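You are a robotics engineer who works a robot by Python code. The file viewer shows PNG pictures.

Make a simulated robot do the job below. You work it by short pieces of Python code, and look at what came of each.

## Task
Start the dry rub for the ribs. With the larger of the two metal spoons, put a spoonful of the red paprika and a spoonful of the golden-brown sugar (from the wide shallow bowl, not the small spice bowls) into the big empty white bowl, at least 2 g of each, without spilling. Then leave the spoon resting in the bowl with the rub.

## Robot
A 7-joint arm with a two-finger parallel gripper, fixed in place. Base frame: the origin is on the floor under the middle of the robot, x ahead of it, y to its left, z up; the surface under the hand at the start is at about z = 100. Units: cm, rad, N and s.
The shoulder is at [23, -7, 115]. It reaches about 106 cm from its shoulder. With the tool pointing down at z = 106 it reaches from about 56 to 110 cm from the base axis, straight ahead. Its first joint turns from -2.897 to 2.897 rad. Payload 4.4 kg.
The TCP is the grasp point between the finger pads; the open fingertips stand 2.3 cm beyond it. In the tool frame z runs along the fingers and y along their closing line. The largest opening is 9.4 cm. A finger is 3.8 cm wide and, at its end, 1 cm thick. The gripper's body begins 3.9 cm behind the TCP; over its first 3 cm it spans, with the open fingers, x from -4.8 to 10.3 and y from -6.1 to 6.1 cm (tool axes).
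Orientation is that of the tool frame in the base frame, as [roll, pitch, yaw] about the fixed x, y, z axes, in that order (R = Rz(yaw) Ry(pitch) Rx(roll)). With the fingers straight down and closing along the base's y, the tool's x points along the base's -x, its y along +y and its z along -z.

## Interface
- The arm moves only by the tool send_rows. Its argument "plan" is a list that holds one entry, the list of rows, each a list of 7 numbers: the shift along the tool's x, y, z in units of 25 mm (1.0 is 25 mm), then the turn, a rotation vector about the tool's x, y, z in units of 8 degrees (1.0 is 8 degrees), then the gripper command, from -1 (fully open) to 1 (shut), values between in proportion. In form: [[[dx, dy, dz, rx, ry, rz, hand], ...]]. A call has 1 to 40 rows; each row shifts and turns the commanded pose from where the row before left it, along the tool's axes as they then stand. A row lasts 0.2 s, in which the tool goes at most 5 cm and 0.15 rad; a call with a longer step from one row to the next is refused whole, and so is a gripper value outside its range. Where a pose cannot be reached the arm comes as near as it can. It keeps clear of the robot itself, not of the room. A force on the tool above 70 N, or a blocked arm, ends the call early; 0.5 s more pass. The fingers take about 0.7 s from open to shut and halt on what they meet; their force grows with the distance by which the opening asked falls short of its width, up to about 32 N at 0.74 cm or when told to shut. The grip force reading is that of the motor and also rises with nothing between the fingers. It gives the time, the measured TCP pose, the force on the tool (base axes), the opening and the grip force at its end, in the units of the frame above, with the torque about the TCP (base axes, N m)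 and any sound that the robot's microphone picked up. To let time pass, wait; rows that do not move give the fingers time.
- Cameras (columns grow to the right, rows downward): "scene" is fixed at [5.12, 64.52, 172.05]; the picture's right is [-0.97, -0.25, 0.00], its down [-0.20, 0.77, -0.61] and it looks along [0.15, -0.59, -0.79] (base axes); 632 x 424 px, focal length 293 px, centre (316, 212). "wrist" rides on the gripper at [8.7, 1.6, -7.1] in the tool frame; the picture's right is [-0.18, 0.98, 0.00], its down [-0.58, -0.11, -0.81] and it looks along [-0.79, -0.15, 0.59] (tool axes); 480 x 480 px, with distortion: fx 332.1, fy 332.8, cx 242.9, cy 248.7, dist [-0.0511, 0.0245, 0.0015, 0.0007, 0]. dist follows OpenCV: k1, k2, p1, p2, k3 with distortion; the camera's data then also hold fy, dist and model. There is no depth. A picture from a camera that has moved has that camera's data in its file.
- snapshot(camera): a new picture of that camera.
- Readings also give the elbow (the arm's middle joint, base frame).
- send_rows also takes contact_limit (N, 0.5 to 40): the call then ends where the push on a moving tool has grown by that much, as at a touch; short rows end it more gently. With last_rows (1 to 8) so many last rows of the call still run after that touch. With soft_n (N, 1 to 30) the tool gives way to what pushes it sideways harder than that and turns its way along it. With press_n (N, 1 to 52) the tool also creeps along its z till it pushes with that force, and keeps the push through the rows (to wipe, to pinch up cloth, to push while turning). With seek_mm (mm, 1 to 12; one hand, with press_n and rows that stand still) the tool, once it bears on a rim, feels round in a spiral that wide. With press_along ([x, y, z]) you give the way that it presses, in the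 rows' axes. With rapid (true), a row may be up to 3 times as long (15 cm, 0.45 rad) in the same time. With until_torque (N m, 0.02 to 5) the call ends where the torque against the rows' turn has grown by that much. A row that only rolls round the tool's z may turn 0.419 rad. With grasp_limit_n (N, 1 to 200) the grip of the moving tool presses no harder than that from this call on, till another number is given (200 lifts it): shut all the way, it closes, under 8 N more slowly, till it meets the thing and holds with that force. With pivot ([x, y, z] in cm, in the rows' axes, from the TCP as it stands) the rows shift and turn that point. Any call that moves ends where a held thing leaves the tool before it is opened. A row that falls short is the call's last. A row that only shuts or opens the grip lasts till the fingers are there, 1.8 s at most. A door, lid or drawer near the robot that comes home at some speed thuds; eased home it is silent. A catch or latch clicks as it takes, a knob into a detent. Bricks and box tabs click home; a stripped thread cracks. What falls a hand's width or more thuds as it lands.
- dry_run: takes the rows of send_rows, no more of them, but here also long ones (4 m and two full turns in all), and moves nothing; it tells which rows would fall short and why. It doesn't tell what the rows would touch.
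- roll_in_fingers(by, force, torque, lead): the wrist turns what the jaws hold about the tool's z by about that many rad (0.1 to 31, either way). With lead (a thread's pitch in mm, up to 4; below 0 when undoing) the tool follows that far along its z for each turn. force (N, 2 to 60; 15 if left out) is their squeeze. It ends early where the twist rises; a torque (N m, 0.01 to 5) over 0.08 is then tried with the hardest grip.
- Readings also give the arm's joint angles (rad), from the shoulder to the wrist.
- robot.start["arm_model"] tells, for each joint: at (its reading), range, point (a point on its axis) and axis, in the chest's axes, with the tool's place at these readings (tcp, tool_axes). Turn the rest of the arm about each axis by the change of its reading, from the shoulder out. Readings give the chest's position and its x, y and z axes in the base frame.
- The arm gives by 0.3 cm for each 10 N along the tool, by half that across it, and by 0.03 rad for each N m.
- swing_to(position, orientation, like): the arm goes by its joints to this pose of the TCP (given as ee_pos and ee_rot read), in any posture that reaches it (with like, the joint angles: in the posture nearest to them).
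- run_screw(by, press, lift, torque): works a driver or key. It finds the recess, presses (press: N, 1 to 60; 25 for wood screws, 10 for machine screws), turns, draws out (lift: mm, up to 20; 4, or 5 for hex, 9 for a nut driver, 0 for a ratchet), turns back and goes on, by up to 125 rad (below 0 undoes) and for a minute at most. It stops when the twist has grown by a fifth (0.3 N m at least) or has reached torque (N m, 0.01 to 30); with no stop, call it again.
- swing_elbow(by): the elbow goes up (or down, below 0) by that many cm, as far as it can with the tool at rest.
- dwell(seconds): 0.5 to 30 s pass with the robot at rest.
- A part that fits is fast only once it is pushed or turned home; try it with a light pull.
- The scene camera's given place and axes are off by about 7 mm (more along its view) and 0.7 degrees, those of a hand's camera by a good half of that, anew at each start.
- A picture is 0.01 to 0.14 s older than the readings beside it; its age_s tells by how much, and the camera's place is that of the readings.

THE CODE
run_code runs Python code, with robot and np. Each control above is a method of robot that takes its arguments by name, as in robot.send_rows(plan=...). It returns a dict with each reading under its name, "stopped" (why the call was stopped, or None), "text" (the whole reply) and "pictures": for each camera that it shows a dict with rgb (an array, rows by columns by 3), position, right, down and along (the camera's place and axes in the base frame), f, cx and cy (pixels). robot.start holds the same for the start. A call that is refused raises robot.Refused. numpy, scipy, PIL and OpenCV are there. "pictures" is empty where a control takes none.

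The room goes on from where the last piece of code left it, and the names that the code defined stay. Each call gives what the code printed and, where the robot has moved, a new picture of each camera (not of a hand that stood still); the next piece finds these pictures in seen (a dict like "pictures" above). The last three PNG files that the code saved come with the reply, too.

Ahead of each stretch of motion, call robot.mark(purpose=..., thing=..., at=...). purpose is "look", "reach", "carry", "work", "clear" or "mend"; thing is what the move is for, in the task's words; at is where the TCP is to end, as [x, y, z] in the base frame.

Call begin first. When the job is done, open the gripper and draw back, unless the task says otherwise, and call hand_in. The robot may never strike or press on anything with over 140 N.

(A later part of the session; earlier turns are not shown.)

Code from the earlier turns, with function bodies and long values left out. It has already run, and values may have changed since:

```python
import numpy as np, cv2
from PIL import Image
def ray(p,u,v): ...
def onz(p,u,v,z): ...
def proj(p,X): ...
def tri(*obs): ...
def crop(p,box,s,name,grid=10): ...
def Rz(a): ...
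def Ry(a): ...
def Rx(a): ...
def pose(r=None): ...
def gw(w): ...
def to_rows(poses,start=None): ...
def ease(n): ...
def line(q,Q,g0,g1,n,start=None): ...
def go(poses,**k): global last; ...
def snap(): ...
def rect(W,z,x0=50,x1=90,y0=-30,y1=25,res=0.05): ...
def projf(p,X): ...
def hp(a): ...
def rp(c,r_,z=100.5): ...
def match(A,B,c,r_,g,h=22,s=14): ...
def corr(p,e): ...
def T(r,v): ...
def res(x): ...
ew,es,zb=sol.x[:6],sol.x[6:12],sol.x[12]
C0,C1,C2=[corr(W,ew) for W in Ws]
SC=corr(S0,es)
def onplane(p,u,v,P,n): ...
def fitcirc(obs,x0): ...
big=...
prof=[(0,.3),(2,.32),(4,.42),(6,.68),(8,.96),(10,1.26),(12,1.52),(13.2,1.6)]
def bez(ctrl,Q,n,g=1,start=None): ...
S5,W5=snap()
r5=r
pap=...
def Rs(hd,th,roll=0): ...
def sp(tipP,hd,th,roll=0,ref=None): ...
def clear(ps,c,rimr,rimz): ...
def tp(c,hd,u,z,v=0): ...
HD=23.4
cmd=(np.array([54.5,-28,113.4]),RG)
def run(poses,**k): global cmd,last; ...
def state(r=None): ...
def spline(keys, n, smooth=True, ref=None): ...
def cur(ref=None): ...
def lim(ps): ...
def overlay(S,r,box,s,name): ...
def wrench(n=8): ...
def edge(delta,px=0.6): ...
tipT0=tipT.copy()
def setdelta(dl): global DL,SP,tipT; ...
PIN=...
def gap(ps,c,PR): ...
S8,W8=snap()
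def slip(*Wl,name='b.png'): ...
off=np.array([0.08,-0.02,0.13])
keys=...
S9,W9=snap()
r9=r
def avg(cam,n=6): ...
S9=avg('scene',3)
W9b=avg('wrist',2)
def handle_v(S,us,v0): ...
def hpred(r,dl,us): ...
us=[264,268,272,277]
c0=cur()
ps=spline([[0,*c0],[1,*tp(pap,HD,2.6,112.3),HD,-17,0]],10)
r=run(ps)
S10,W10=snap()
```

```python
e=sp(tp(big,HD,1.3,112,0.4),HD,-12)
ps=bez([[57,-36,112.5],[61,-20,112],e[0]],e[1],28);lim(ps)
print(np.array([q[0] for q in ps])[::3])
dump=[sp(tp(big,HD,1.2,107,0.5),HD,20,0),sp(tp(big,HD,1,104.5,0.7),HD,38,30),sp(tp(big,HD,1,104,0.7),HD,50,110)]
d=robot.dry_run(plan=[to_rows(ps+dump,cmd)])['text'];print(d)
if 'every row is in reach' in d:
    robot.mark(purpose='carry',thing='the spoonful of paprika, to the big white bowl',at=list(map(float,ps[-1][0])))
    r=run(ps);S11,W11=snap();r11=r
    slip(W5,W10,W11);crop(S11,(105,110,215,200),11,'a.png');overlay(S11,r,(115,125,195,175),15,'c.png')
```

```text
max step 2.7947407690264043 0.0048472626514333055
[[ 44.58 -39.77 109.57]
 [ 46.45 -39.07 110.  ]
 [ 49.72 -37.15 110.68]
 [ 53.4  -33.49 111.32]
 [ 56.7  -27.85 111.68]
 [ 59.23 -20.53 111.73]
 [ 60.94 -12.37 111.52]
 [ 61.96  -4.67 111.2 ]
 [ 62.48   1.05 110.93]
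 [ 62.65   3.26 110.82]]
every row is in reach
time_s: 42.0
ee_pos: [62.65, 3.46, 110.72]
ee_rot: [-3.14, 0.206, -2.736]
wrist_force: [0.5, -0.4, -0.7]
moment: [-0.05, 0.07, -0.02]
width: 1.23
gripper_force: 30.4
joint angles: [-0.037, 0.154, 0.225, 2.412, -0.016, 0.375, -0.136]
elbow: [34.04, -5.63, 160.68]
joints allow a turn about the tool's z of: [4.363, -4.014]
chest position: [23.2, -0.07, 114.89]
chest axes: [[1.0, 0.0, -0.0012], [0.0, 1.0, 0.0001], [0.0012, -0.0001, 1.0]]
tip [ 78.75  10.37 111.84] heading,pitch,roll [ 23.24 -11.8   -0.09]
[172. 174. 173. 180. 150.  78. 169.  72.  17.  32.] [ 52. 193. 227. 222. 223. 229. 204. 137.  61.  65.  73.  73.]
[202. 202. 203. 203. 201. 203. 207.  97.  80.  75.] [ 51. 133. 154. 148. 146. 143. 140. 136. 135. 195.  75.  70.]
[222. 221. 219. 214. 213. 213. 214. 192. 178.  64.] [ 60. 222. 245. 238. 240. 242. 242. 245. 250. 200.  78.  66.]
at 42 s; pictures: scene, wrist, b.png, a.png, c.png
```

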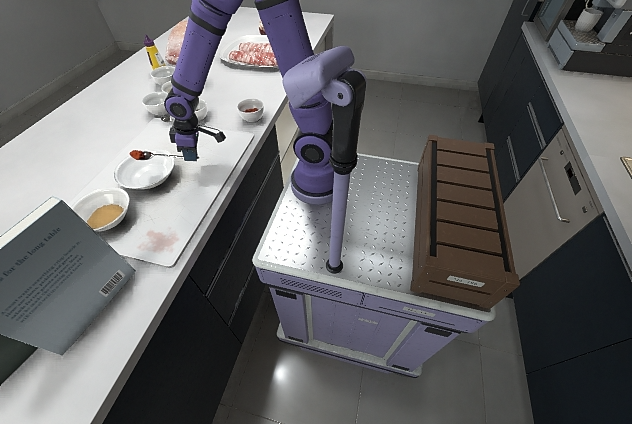

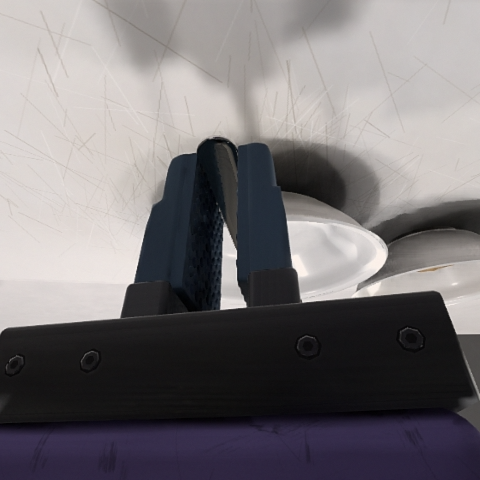

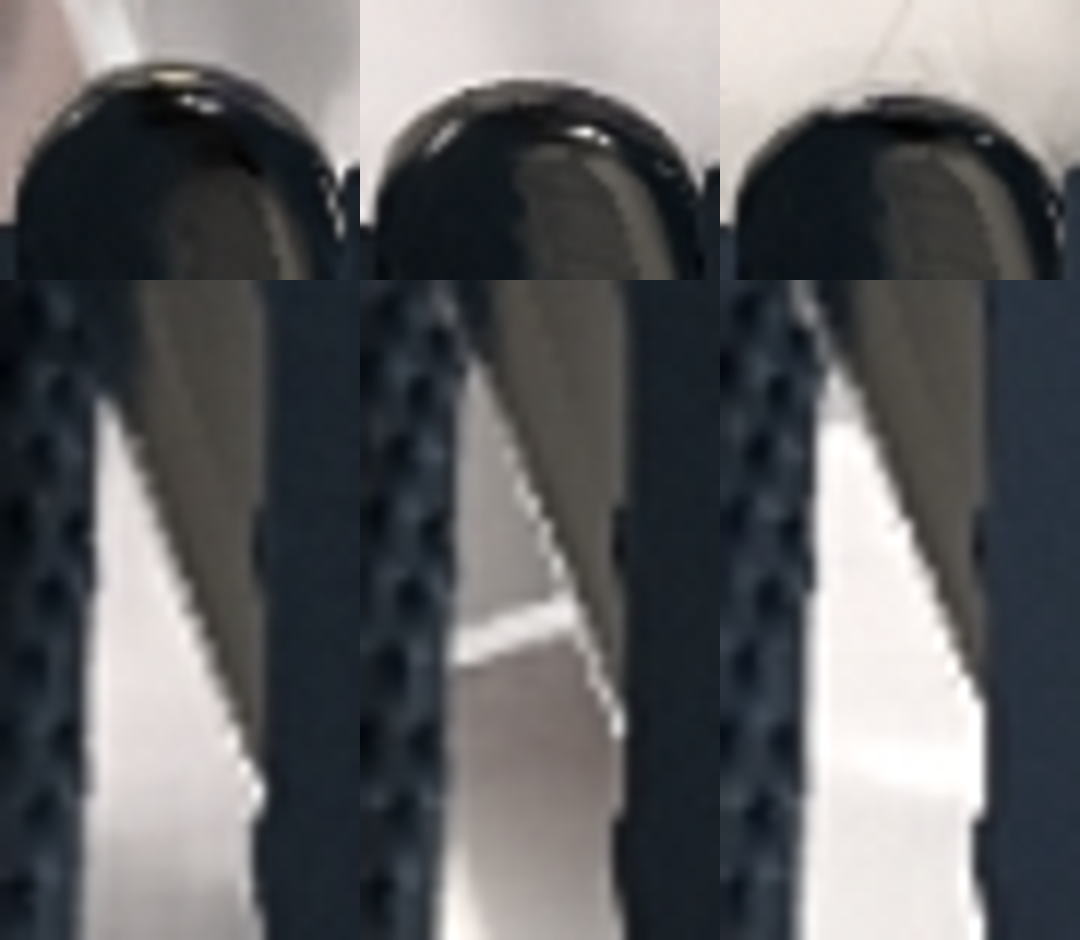

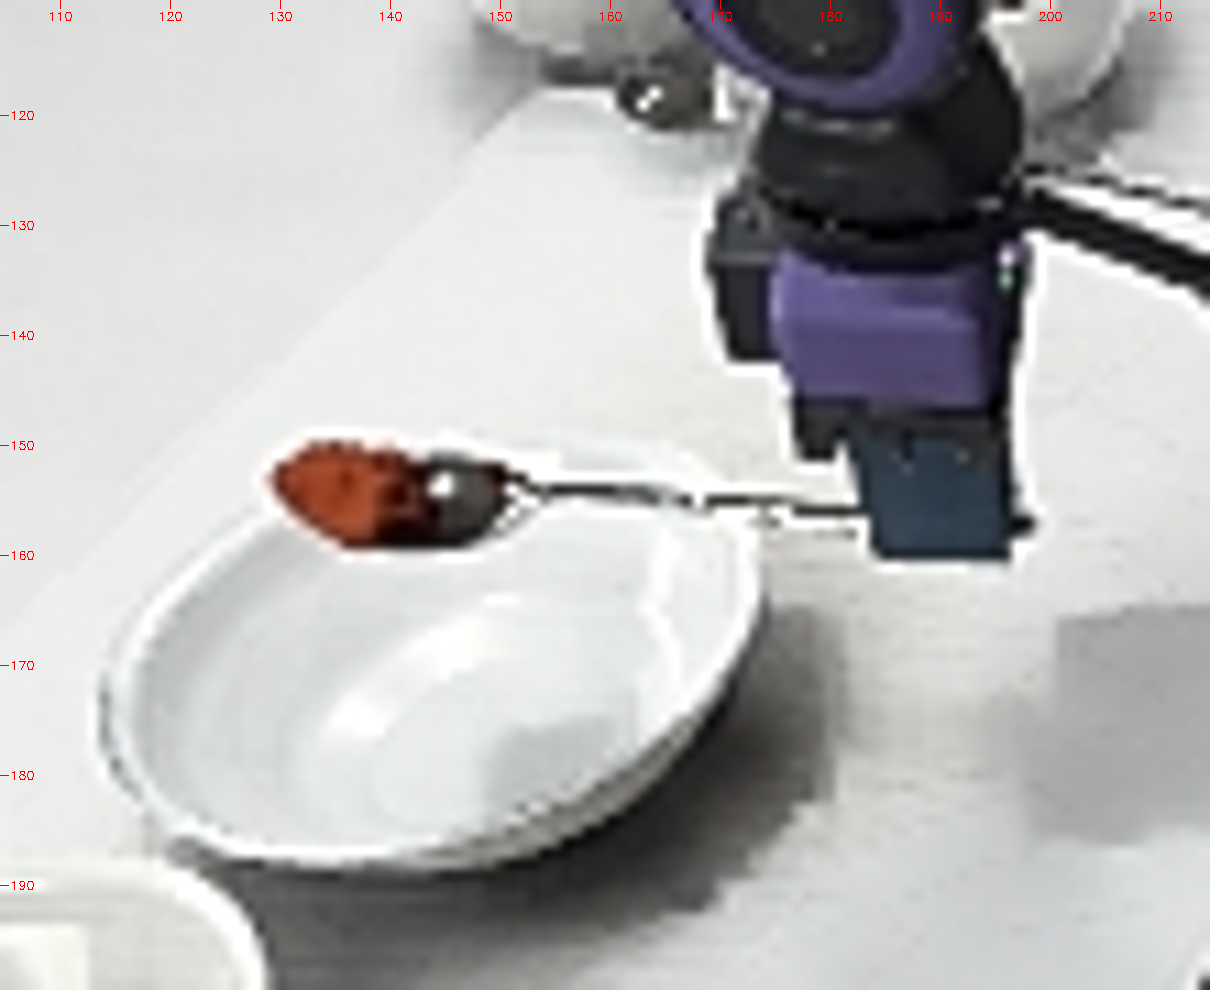

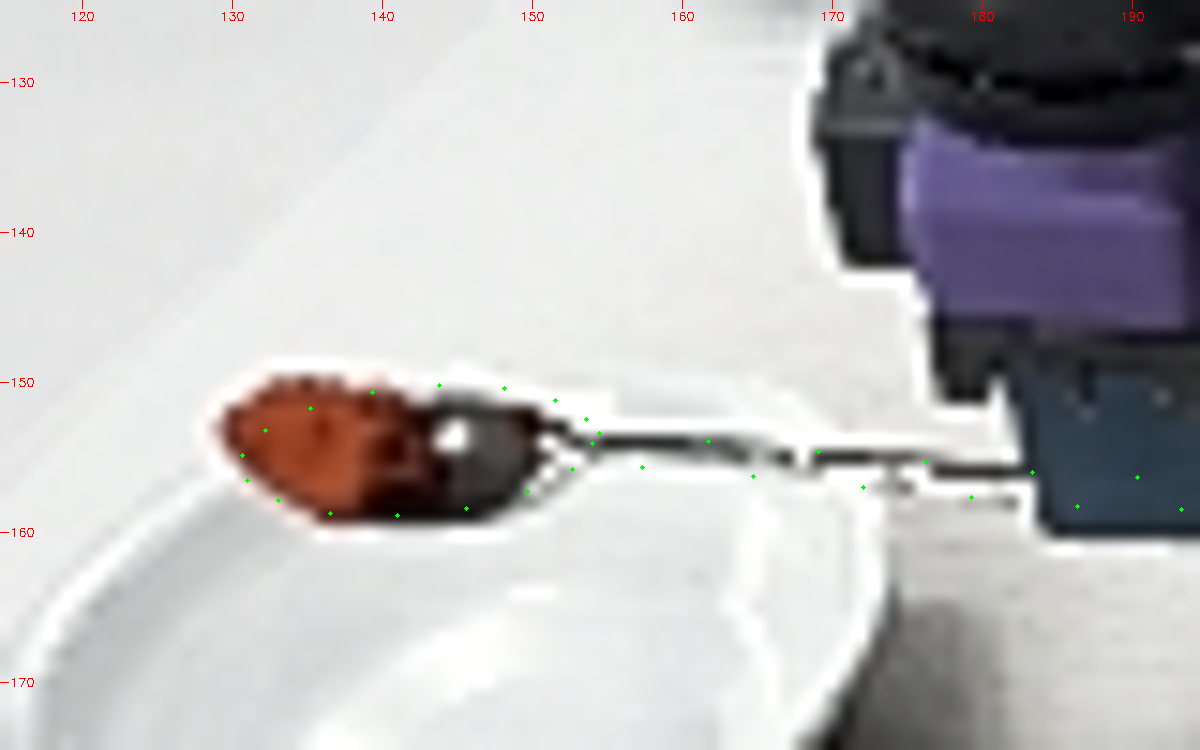

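```python
ps=spline([[0,*cur()],[1,*tp(big,HD,1.1,106.3,0.5),HD,15,5],[1.9,*tp(big,HD,0.9,104.2,0.6),HD,38,42],[3,*tp(big,HD,0.9,104,0.7),HD,48,108]],28);lim(ps)
print(min(clear(q,big,9.3,106) for q in ps))
robot.mark(purpose='work',thing='tip the paprika into the big white bowl',at=list(map(float,ps[-1][0])))
r=run(ps);S12,W12=snap();r12=r
slip(W5,W11,W12);crop(S12,(105,110,215,200),11,'a.png')
```

```text
max step 0.9990410041153577 0.16056080920681365
3.162954631607853
Traceback (most recent call last):
  File "code27", line 5, in <module>
    r=run(ps);S12,W12=snap();r12=r
  File "code19", line 5, in run
    last=robot.send_rows(plan=[rows],**k)
Refused: row 14 steps farther than a row can; nothing moved
at 42 s; pictures: scene, wrist
```

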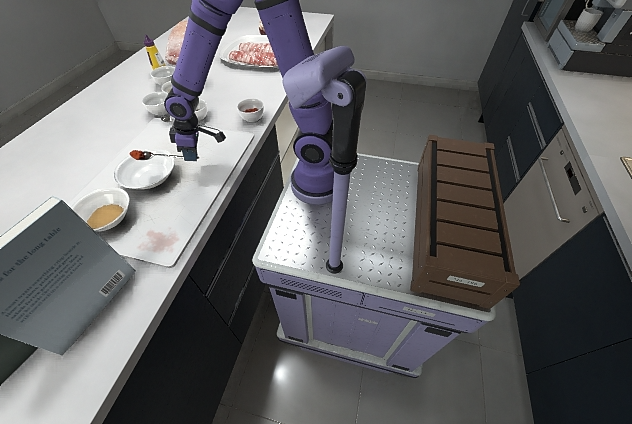

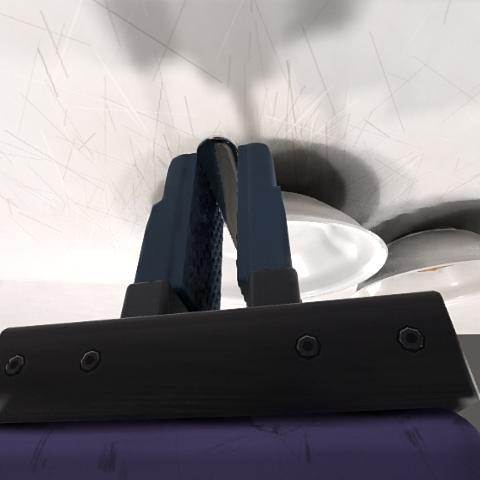

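```python
ps=spline([[0,*cur()],[0.8,*tp(big,HD,1.1,106.3,0.5),HD,15,5],[1.7,*tp(big,HD,0.9,104.2,0.6),HD,38,42],[3,*tp(big,HD,0.9,104,0.7),HD,48,108]],34);lim(ps)
robot.mark(purpose='work',thing='tip the paprika into the big white bowl',at=list(map(float,ps[-1][0])))
r=run(ps);S12,W12=snap();r12=r
slip(W5,W11,W12);crop(S12,(105,110,215,200),11,'a.png')
```

```text
max step 0.8193129796425971 0.1299434375359821
time_s: 48.8
ee_pos: [67.9, 3.51, 116.47]
ee_rot: [1.261, -0.842, -2.735]
wrist_force: [0.5, -0.7, -0.3]
moment: [-0.02, 0.02, 0.0]
width: 1.22
gripper_force: 30.6
joint angles: [0.391, 0.642, 0.304, 2.183, 1.286, 1.703, -0.326]
elbow: [52.33, -17.82, 149.82]
joints allow a turn about the tool's z of: [3.316, -4.363]
chest position: [23.22, -0.11, 114.89]
chest axes: [[1.0, 0.0, -0.0014], [0.0, 1.0, 0.0004], [0.0014, -0.0004, 1.0]]
tip [ 78.12  10.49 104.01] heading,pitch,roll [ 23.3   48.24 107.75]
[172. 174. 173. 180. 150.  78. 169.  72.  17.  32.] [ 52. 193. 227. 222. 223. 229. 204. 137.  61.  65.  73.  73.]
[222. 221. 219. 214. 213. 213. 214. 192. 178.  64.] [ 60. 222. 245. 238. 240. 242. 242. 245. 250. 200.  78.  66.]
[127. 120. 116. 104.  96.  90.  81.  75.  84.  77.] [ 42. 110. 131. 142. 151. 164. 163. 161. 156. 156. 145. 154.]
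at 49 s; pictures: scene, wrist, b.png, a.png
```

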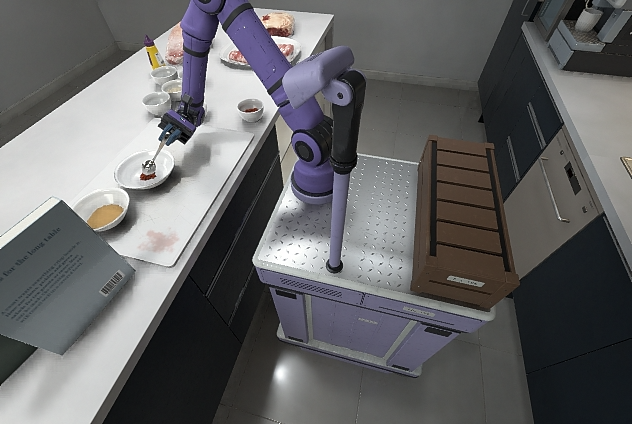

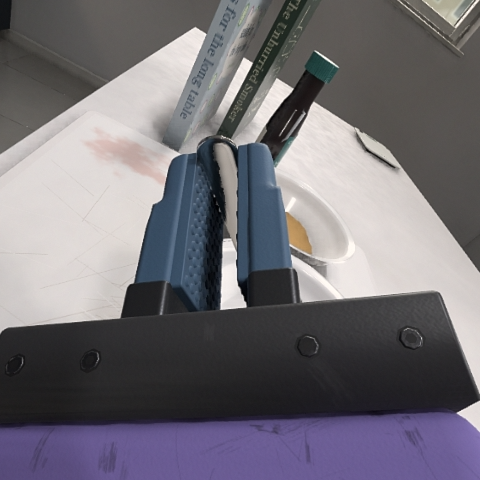

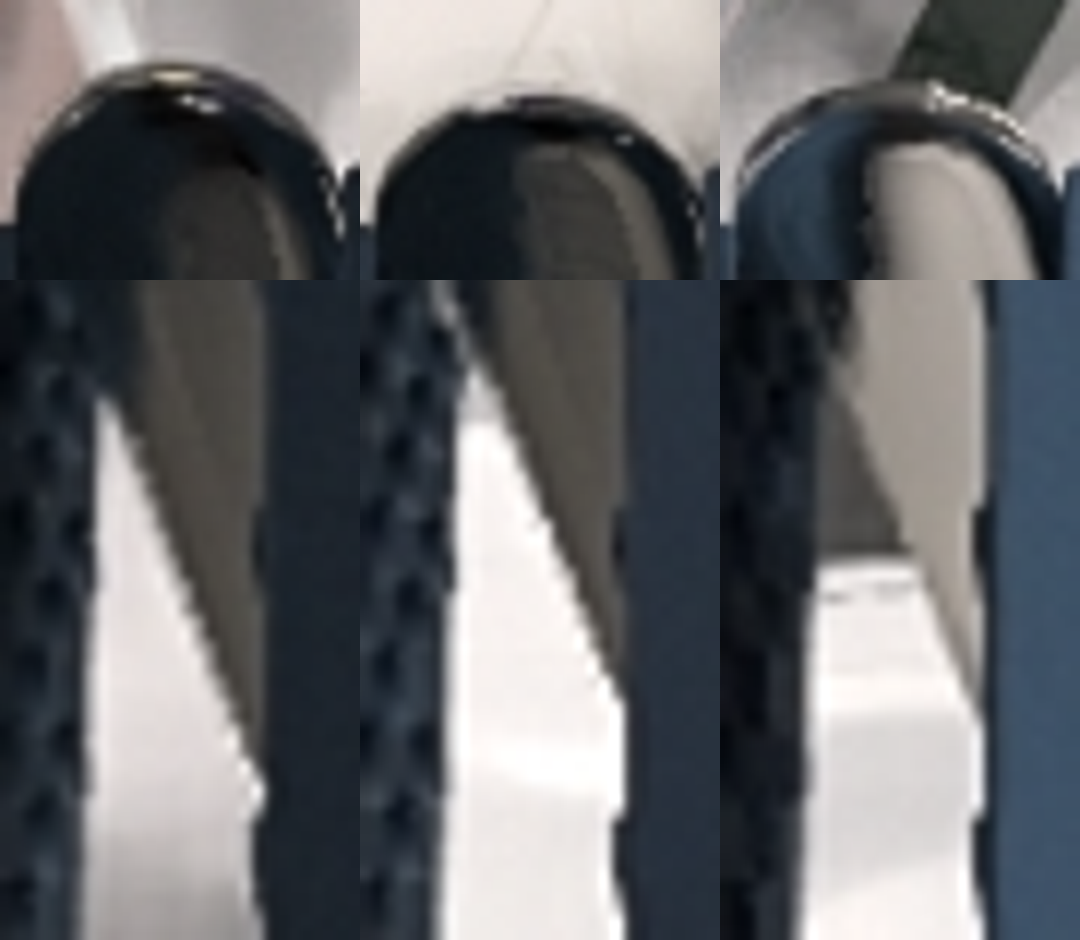

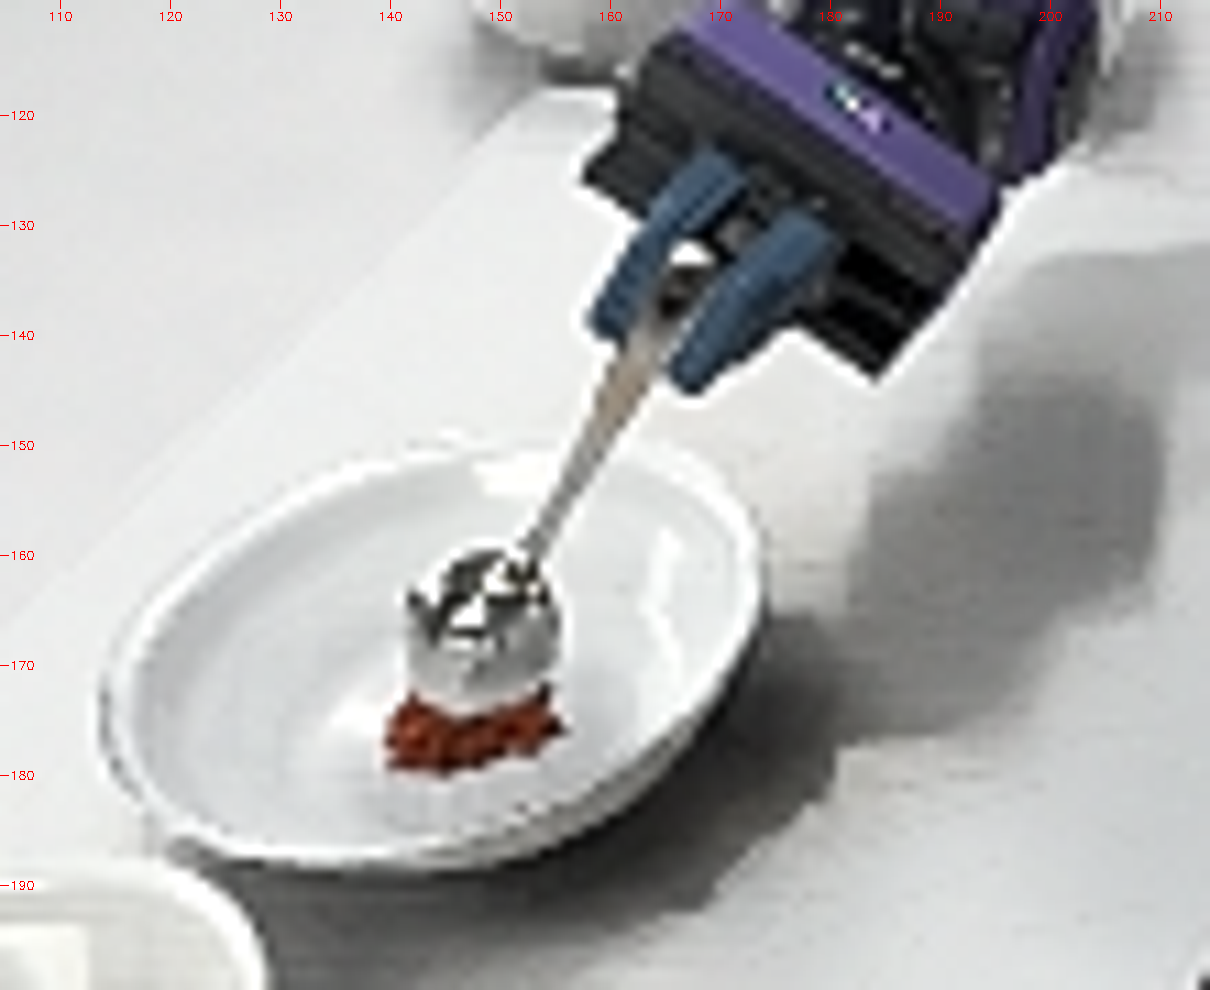

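```python
C11=corr(W11,ew);C12=corr(W12,ew)
print('book',onz(C12,164,142,100.1),onz(C12,190,152,100.1),onz(C12,228,138,100.1),'bottle',onz(C12,272,165,100.1))
for th,tt,hd in[(25,[82,22,110],20),(20,[82,21,110],15),(28,[83,21,110],15),(15,[81,22,110],20)]:
    q=sp(tt,hd,th);p12,R12=pose(r12);Cq=dict(C12);M=q[1]@R12.T
    Cq['position']=q[0]+M@(C12['position']-p12)
    for k in('right','down','along'):Cq[k]=M@C12[k]
    print(th,q[0],projf(Cq,[[77.7,9.3,102],[80.5,11,102],[79.4,28.4,103],[84.4,28.4,103],[79.4,23.4,103]]).round(0).tolist())
crop(W12,(260,150,380,300),8,'a.png',10);crop(W11,(330,190,480,310),8,'b.png',10)
```

```text
book [ 62.22  40.81 100.1 ] [ 66.18  41.88 100.1 ] [ 71.51  54.79 100.1 ] bottle [ 81.12  53.68 100.1 ]
25 [ 68.19  16.97 119.6 ] [[156.0, 221.0], [171.0, 250.0], [350.0, 281.0], [333.0, 320.0], [299.0, 270.0]]
20 [ 67.05  16.99 118.28] [[158.0, 229.0], [177.0, 255.0], [360.0, 272.0], [346.0, 310.0], [307.0, 266.0]]
28 [ 69.31  17.32 120.35] [[165.0, 225.0], [181.0, 253.0], [362.0, 271.0], [349.0, 313.0], [309.0, 264.0]]
15 [ 65.83  16.47 116.9 ] [[147.0, 224.0], [165.0, 251.0], [346.0, 278.0], [328.0, 312.0], [295.0, 270.0]]
at 49 s; pictures: a.png, b.png
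```

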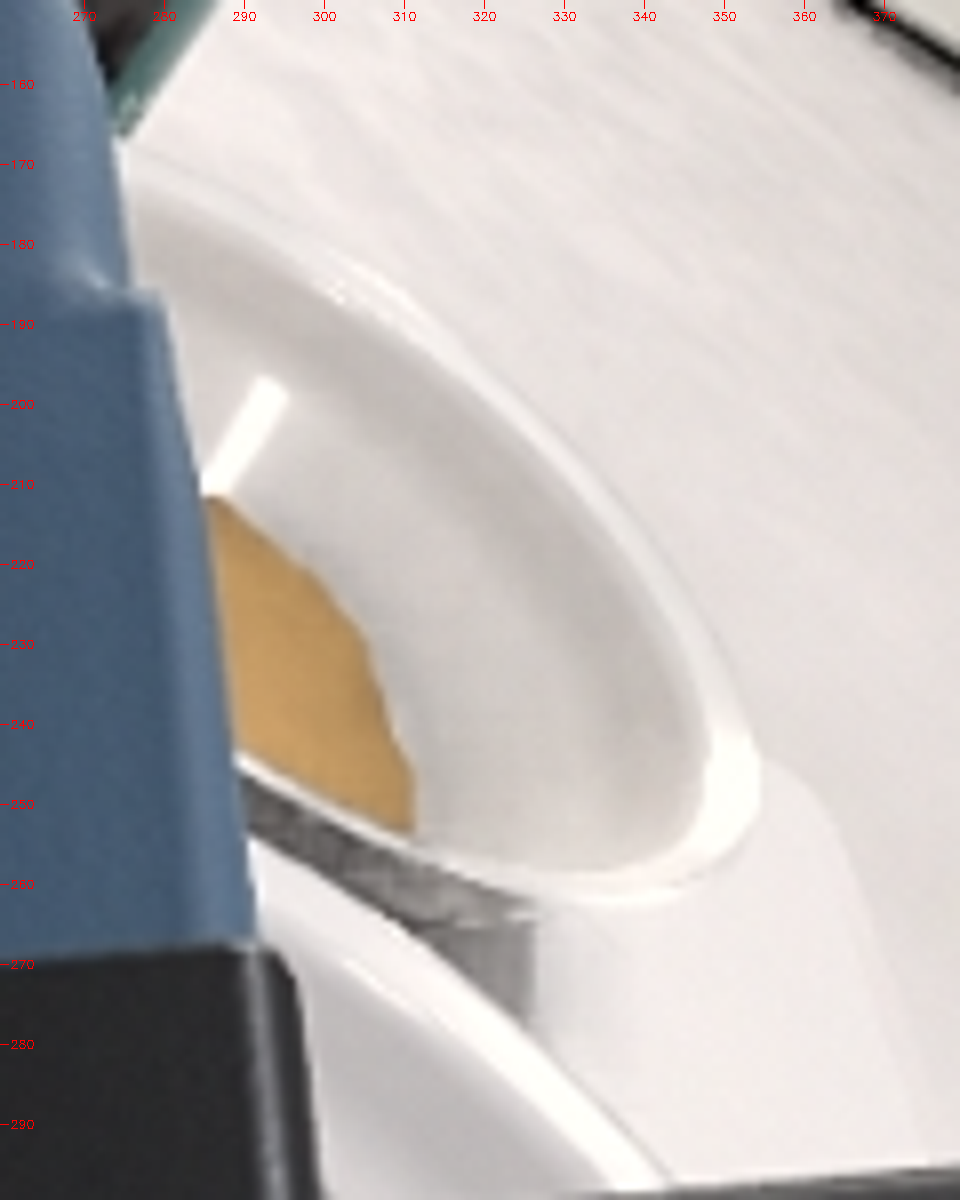

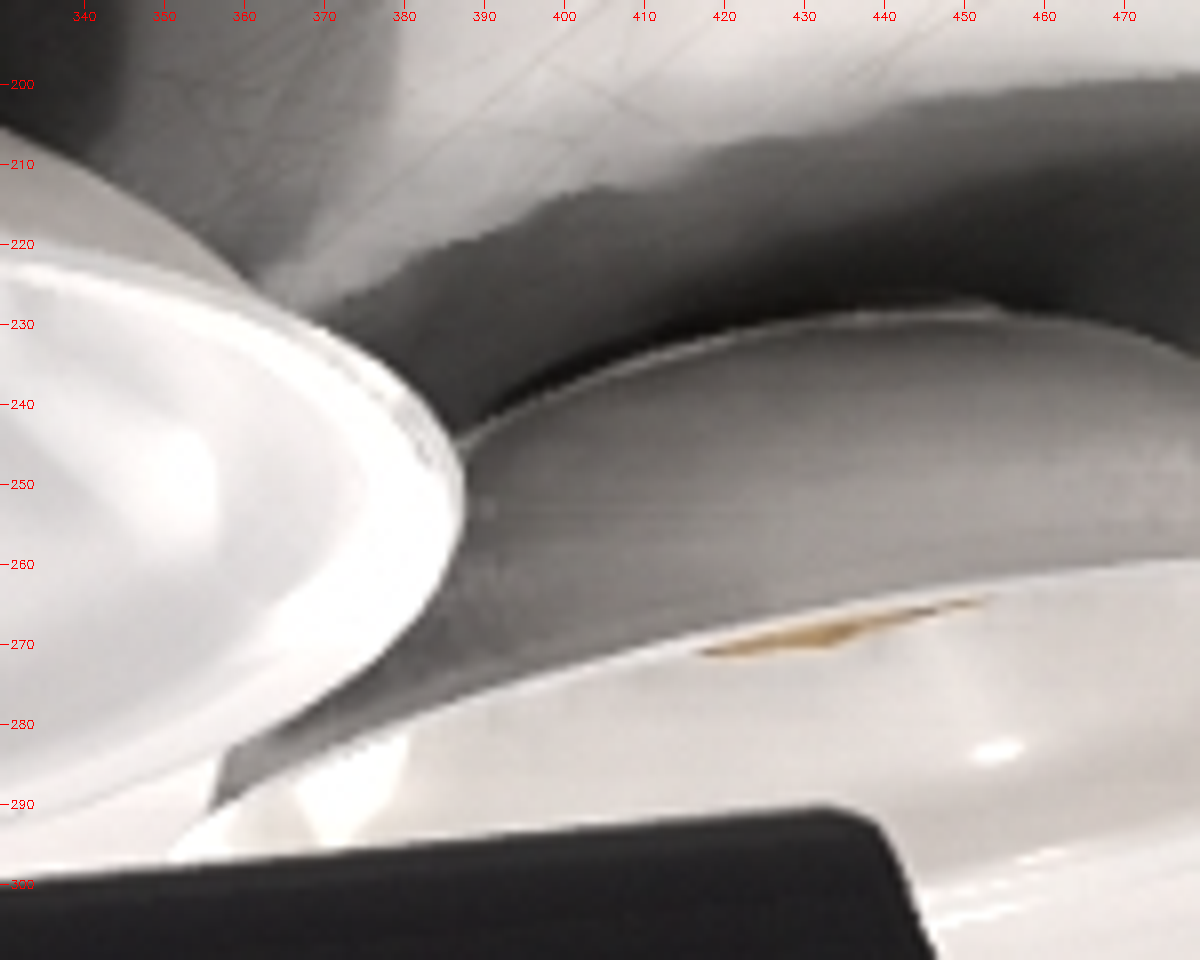

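```python
sug=fitcirc([(SC,[(73,207),(82,198),(95,190.5),(108,188.5),(120,189.5),(126,195),(127.3,203),(124,212),(115,221),(104,227),(95,229.5)],0.6),(C0,[(434,170),(450,161),(465,154),(479,149)],1),(C12,[(280,173),(303,185),(325,202),(340,220),(351,243),(348,256),(335,260.5),(320,258.5),(305,253),(290,245.5)],1),(C11,[(360,289),(380,280),(410,270.7),(440,264.6),(475,260)],1)],[80,28,106,8])
for z in(102.6,102.8,103,103.2):
    print(z,np.array([np.linalg.norm((onz(c,u,v,z)-sug[:3])[:2]) for c,u,v in[(SC,86.5,220.5),(SC,92,213),(SC,100,206.5),(SC,111,203.5),(SC,119,204.7),(SC,123,208),(C0,460,210),(C0,479,207.5),(C12,287,211.5),(C12,298,220.5),(C12,305,230),(C12,311,247),(C11,432,270),(C11,450,265)]]))
sil=[(C11,u,v) for u,v in[(388,243),(400,237),(415,232),(435,228.5),(450,227.5),(465,229.5),(478,234),(358,284)]]+[(C0,u,v) for u,v in[(421,165),(435,154),(455,143),(479,136.5)]]+[(SC,u,v) for u,v in[(103,231),(112,227),(120,221),(125,213)]]
for z in np.arange(101.2,106.6,0.4):
    rr=[np.linalg.norm((onz(c,u,v,z)-sug[:3])[:2]) for c,u,v in sil];print(round(z,1),round(min(rr[:8]),2),round(min(rr[8:12]),2),round(min(rr[12:]),2))
ps=spline([[0,*cur()],[0.45,78.2,14,109.3,HD,45,62],[1,*tp(sug,HD,-1.5,109.3),HD,40,0]],24);lim(ps)
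print(min(clear(q,big,9.3,106) for q in ps[:14]))
robot.mark(purpose='carry',thing='the larger spoon, to the golden-brown sugar',at=list(map(float,ps[-1][0])))
r=run(ps);S13,W13=snap();r13=r;C13=corr(W13,ew)
slip(W5,W11,W13);overlay(S13,r,(70,140,190,240),10,'a.png');crop(W13,(0,180,160,320),8,'c.png')
```

```text
[ 79.75  28.32 106.45   8.04] sd [0.06 0.08 0.04 0.05] rms 0.9175765092992479
102.6 [5.17 4.8  5.1  5.05 5.04 5.12 4.75 5.54 6.16 6.13 5.7  5.05 6.42 6.21]
102.8 [5.03 4.57 4.85 4.87 4.97 5.16 4.48 5.24 5.73 5.71 5.32 4.85 5.75 5.58]
103 [4.91 4.35 4.6  4.69 4.91 5.2  4.2  4.94 5.3  5.28 4.95 4.69 5.07 4.95]
103.2 [4.79 4.12 4.34 4.52 4.87 5.26 3.93 4.64 4.87 4.86 4.59 4.55 4.4  4.34]
101.2 3.1 4.15 3.92
101.6 3.97 4.56 4.36
102.0 4.63 4.97 4.8
102.4 5.09 5.31 5.25
102.8 5.43 5.67 5.68
103.2 5.95 6.04 5.96
103.6 6.61 6.41 6.27
104.0 7.37 6.8 6.59
104.4 7.69 7.19 6.92
104.8 7.52 7.58 7.27
105.2 7.6 7.98 7.63
105.6 7.92 8.39 8.01
106.0 8.45 8.79 8.39
106.4 9.15 9.2 8.77
max step 1.6817944449525641 0.11862661604582223
5.060197453860647
time_s: 54.1
ee_pos: [67.64, 23.29, 122.54]
ee_rot: [3.137, -0.696, -2.73]
wrist_force: [0.1, -0.2, -0.4]
moment: [-0.02, 0.03, -0.02]
width: 1.22
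gripper_force: 30.4
joint angles: [-0.323, 0.546, 0.346, 1.571, 0.002, 1.726, 0.274]
elbow: [48.75, 3.05, 152.82]
joints allow a turn about the tool's z of: [3.491, -4.189]
chest position: [23.22, -0.03, 114.89]
chest axes: [[1.0, 0.0001, -0.0014], [-0.0001, 1.0, -0.0002], [0.0014, 0.0002, 1.0]]
tip [ 78.4   28.   109.49] heading,pitch,roll [23.58 39.88  0.26]
[172. 174. 173. 180. 150.  78. 169.  72.  17.  32.] [ 52. 193. 227. 222. 223. 229. 204. 137.  61.  65.  73.  73.]
[222. 221. 219. 214. 213. 213. 214. 192. 178.  64.] [ 60. 222. 245. 238. 240. 242. 242. 245. 250. 200.  78.  66.]
[225. 225. 225. 226. 227. 230. 237.  78. 150.  83.] [ 38. 155. 184. 182. 181. 174. 177. 181. 184. 150. 110. 105.]
at 54 s; pictures: scene, wrist, b.png, a.png, c.png
```

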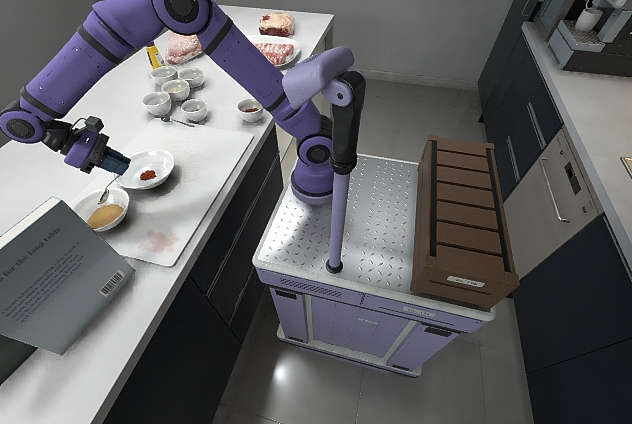

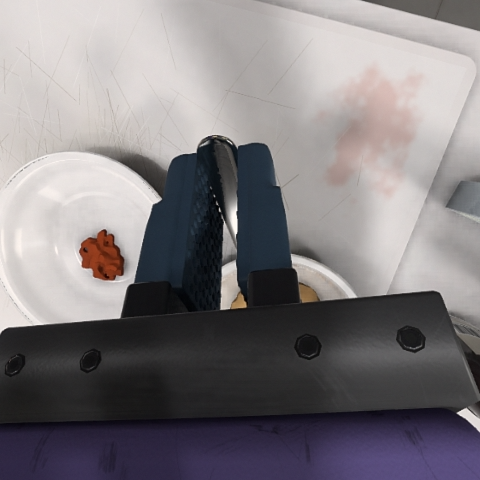

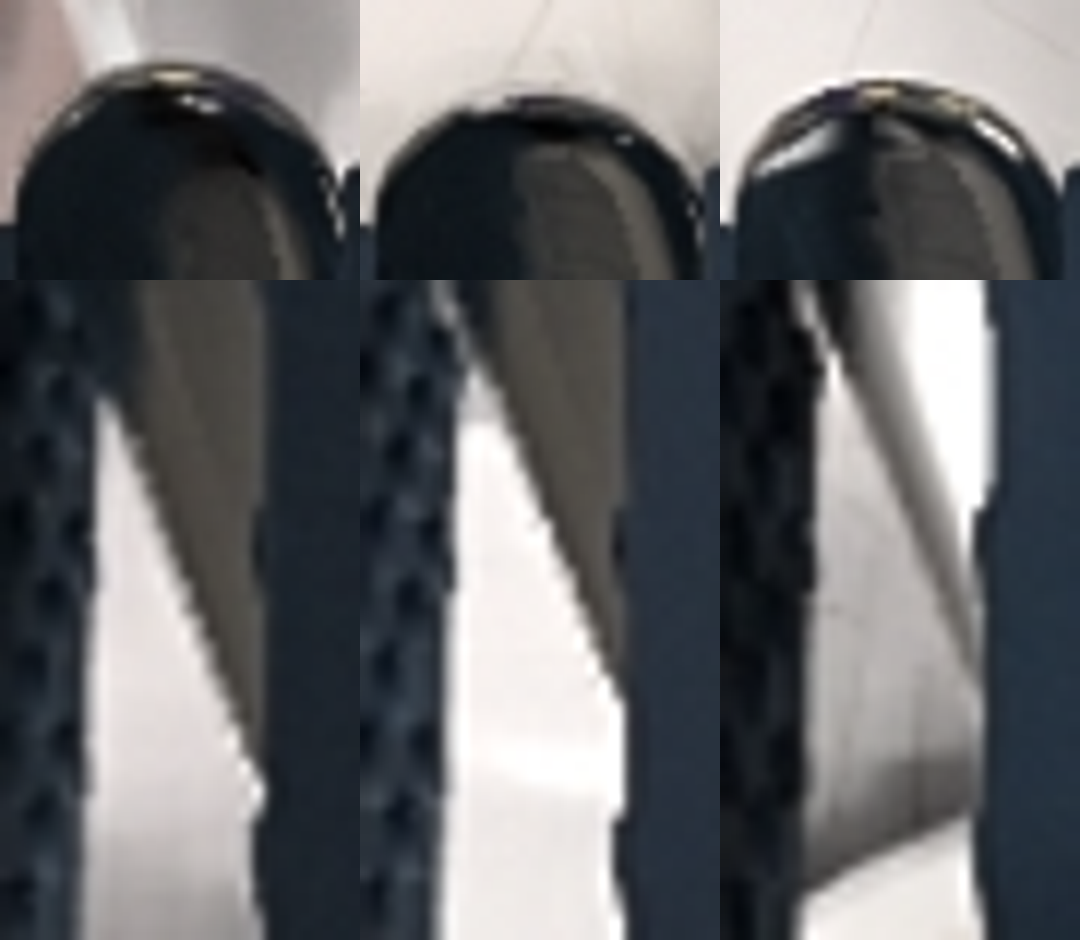

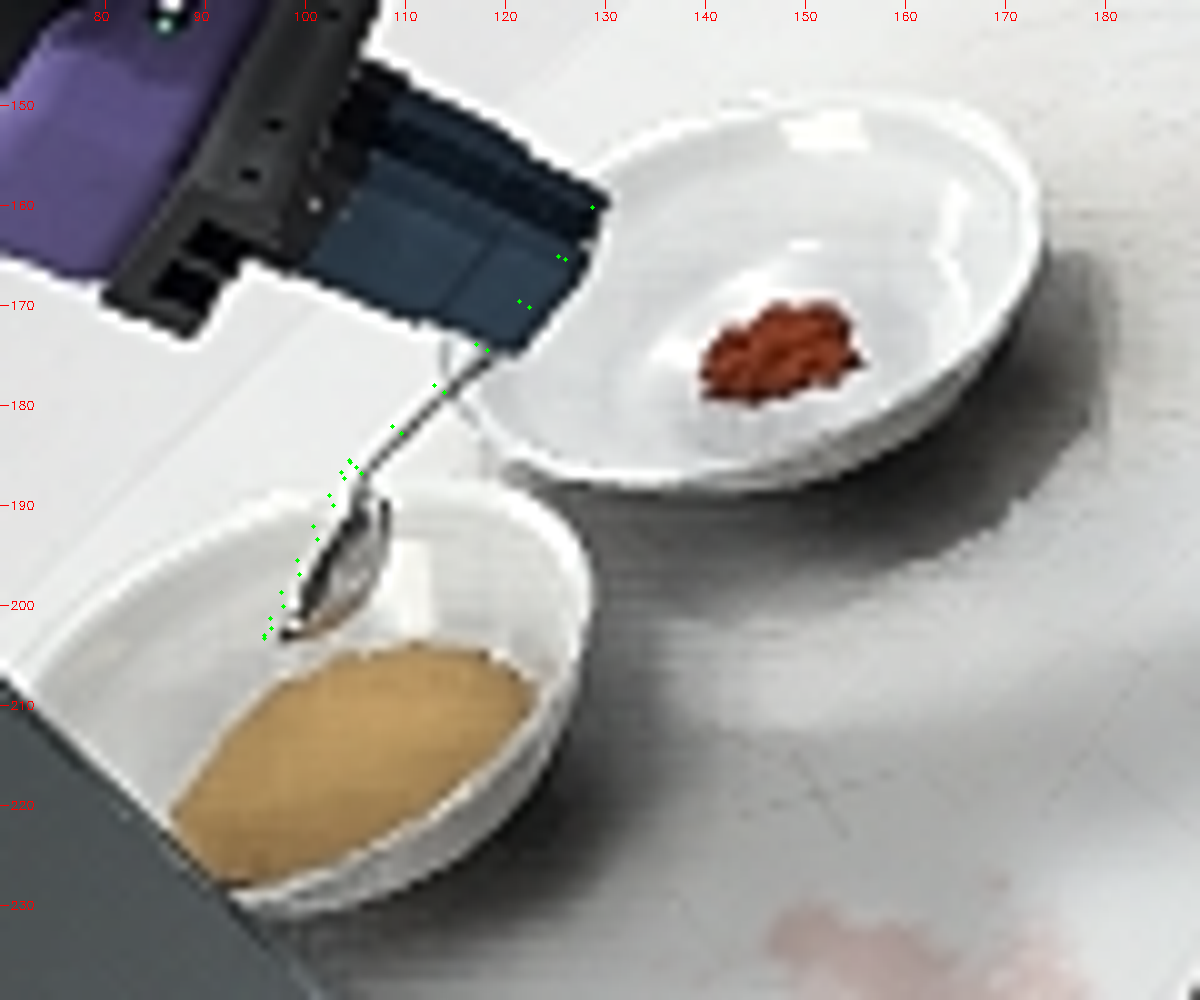

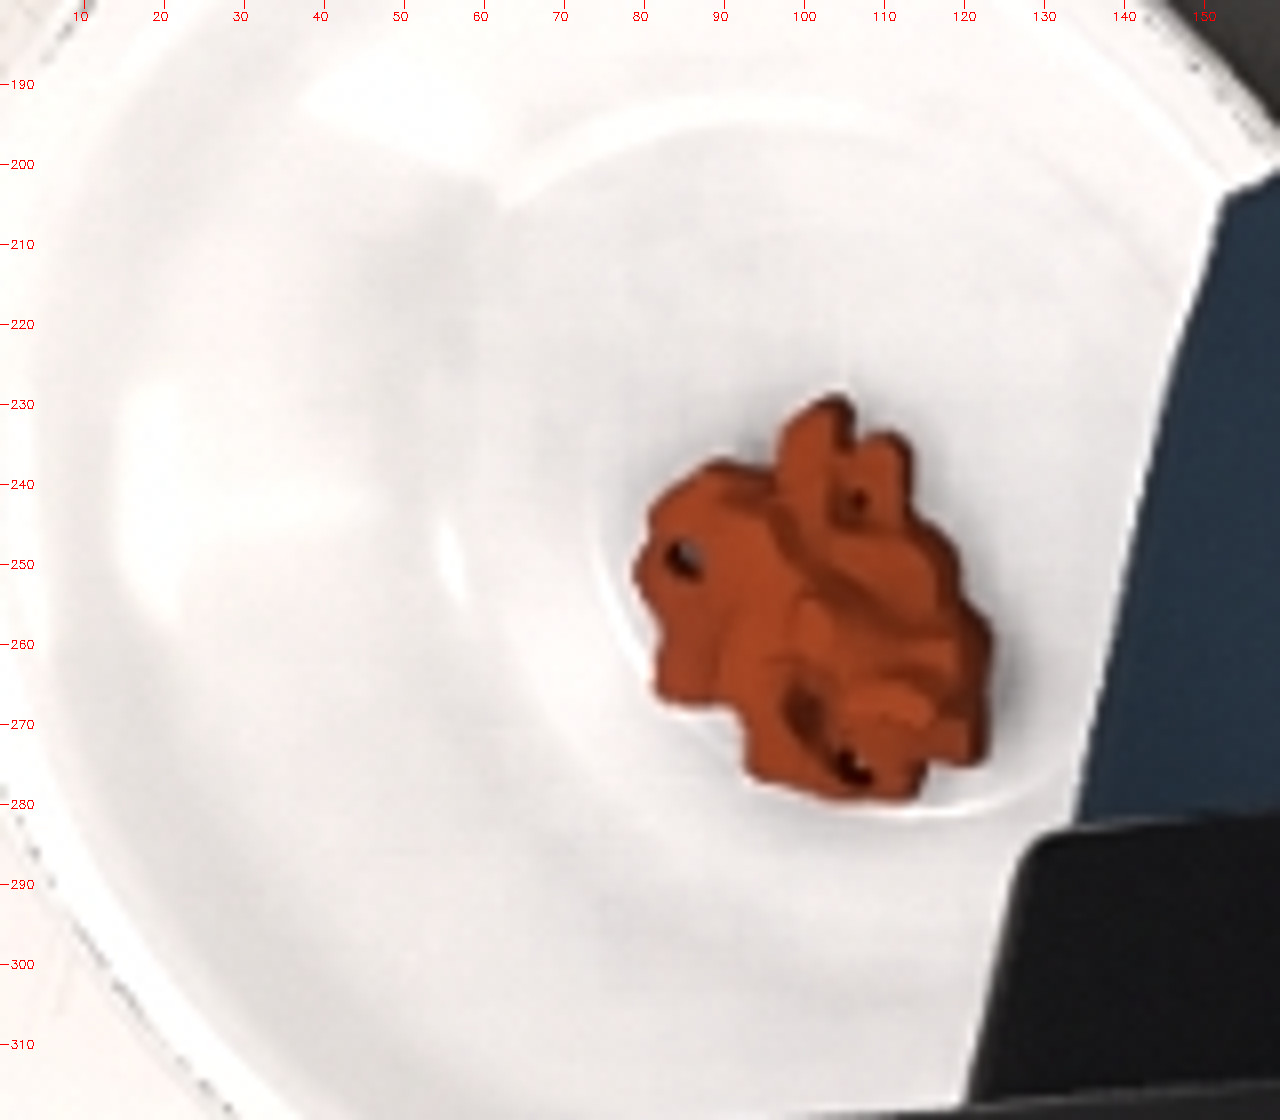

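```python
Wa=avg('wrist',4);Sa=avg('scene',3)
def red(a):a=a.astype(int);return (a[...,0]-a[...,2]>35)
Ca=corr(Wa,ew);SCa=dict(SC);SCa['rgb']=Sa['rgb']
for z in (101.9,102.3,102.7):
    A=rect(Ca,z,73,83,4,15,0.02);B=rect(SCa,z,73,83,4,15,0.02)
    print(z,red(A).sum()*4e-4,np.array([73,4])+np.argwhere(red(A)).mean(0)*.02,red(B).sum()*4e-4,np.array([73,4])+np.argwhere(red(B)).mean(0)*.02)
A=rect(Ca,102.3,74,82,5.5,13.5,0.01);B=rect(SCa,102.3,74,82,5.5,13.5,0.01)
for I in(A,B):
    for k in range(0,800,100):I[k,::4]=0;I[::4,k]=0
Image.fromarray(np.hstack([A,B])).save('a.png')
for dl in(-4.5,-5.5,-6.5):print(dl,hpred(r13,dl,[110])[1])
print(projf(SC,[T(r13,[x,1.5,2.25]) for x in(-1.9,1.9)]))
crop(Sa,(85,150,140,210),18,'b.png',5)
```

```text
101.9 19.215600000000002 [78.97  8.85] 18.1892 [78.86  8.94]
102.3 18.723200000000002 [78.79  9.05] 17.982400000000002 [78.44  9.25]
102.7 18.2424 [78.61  9.24] 17.7768 [78.02  9.57]
-4.5 [ 96.55 201.38]
-5.5 [ 97.82 201.84]
-6.5 [ 99.08 202.28]
[[120.07 174.47]
 [127.2  166.14]]
at 54 s; pictures: a.png, b.png
```

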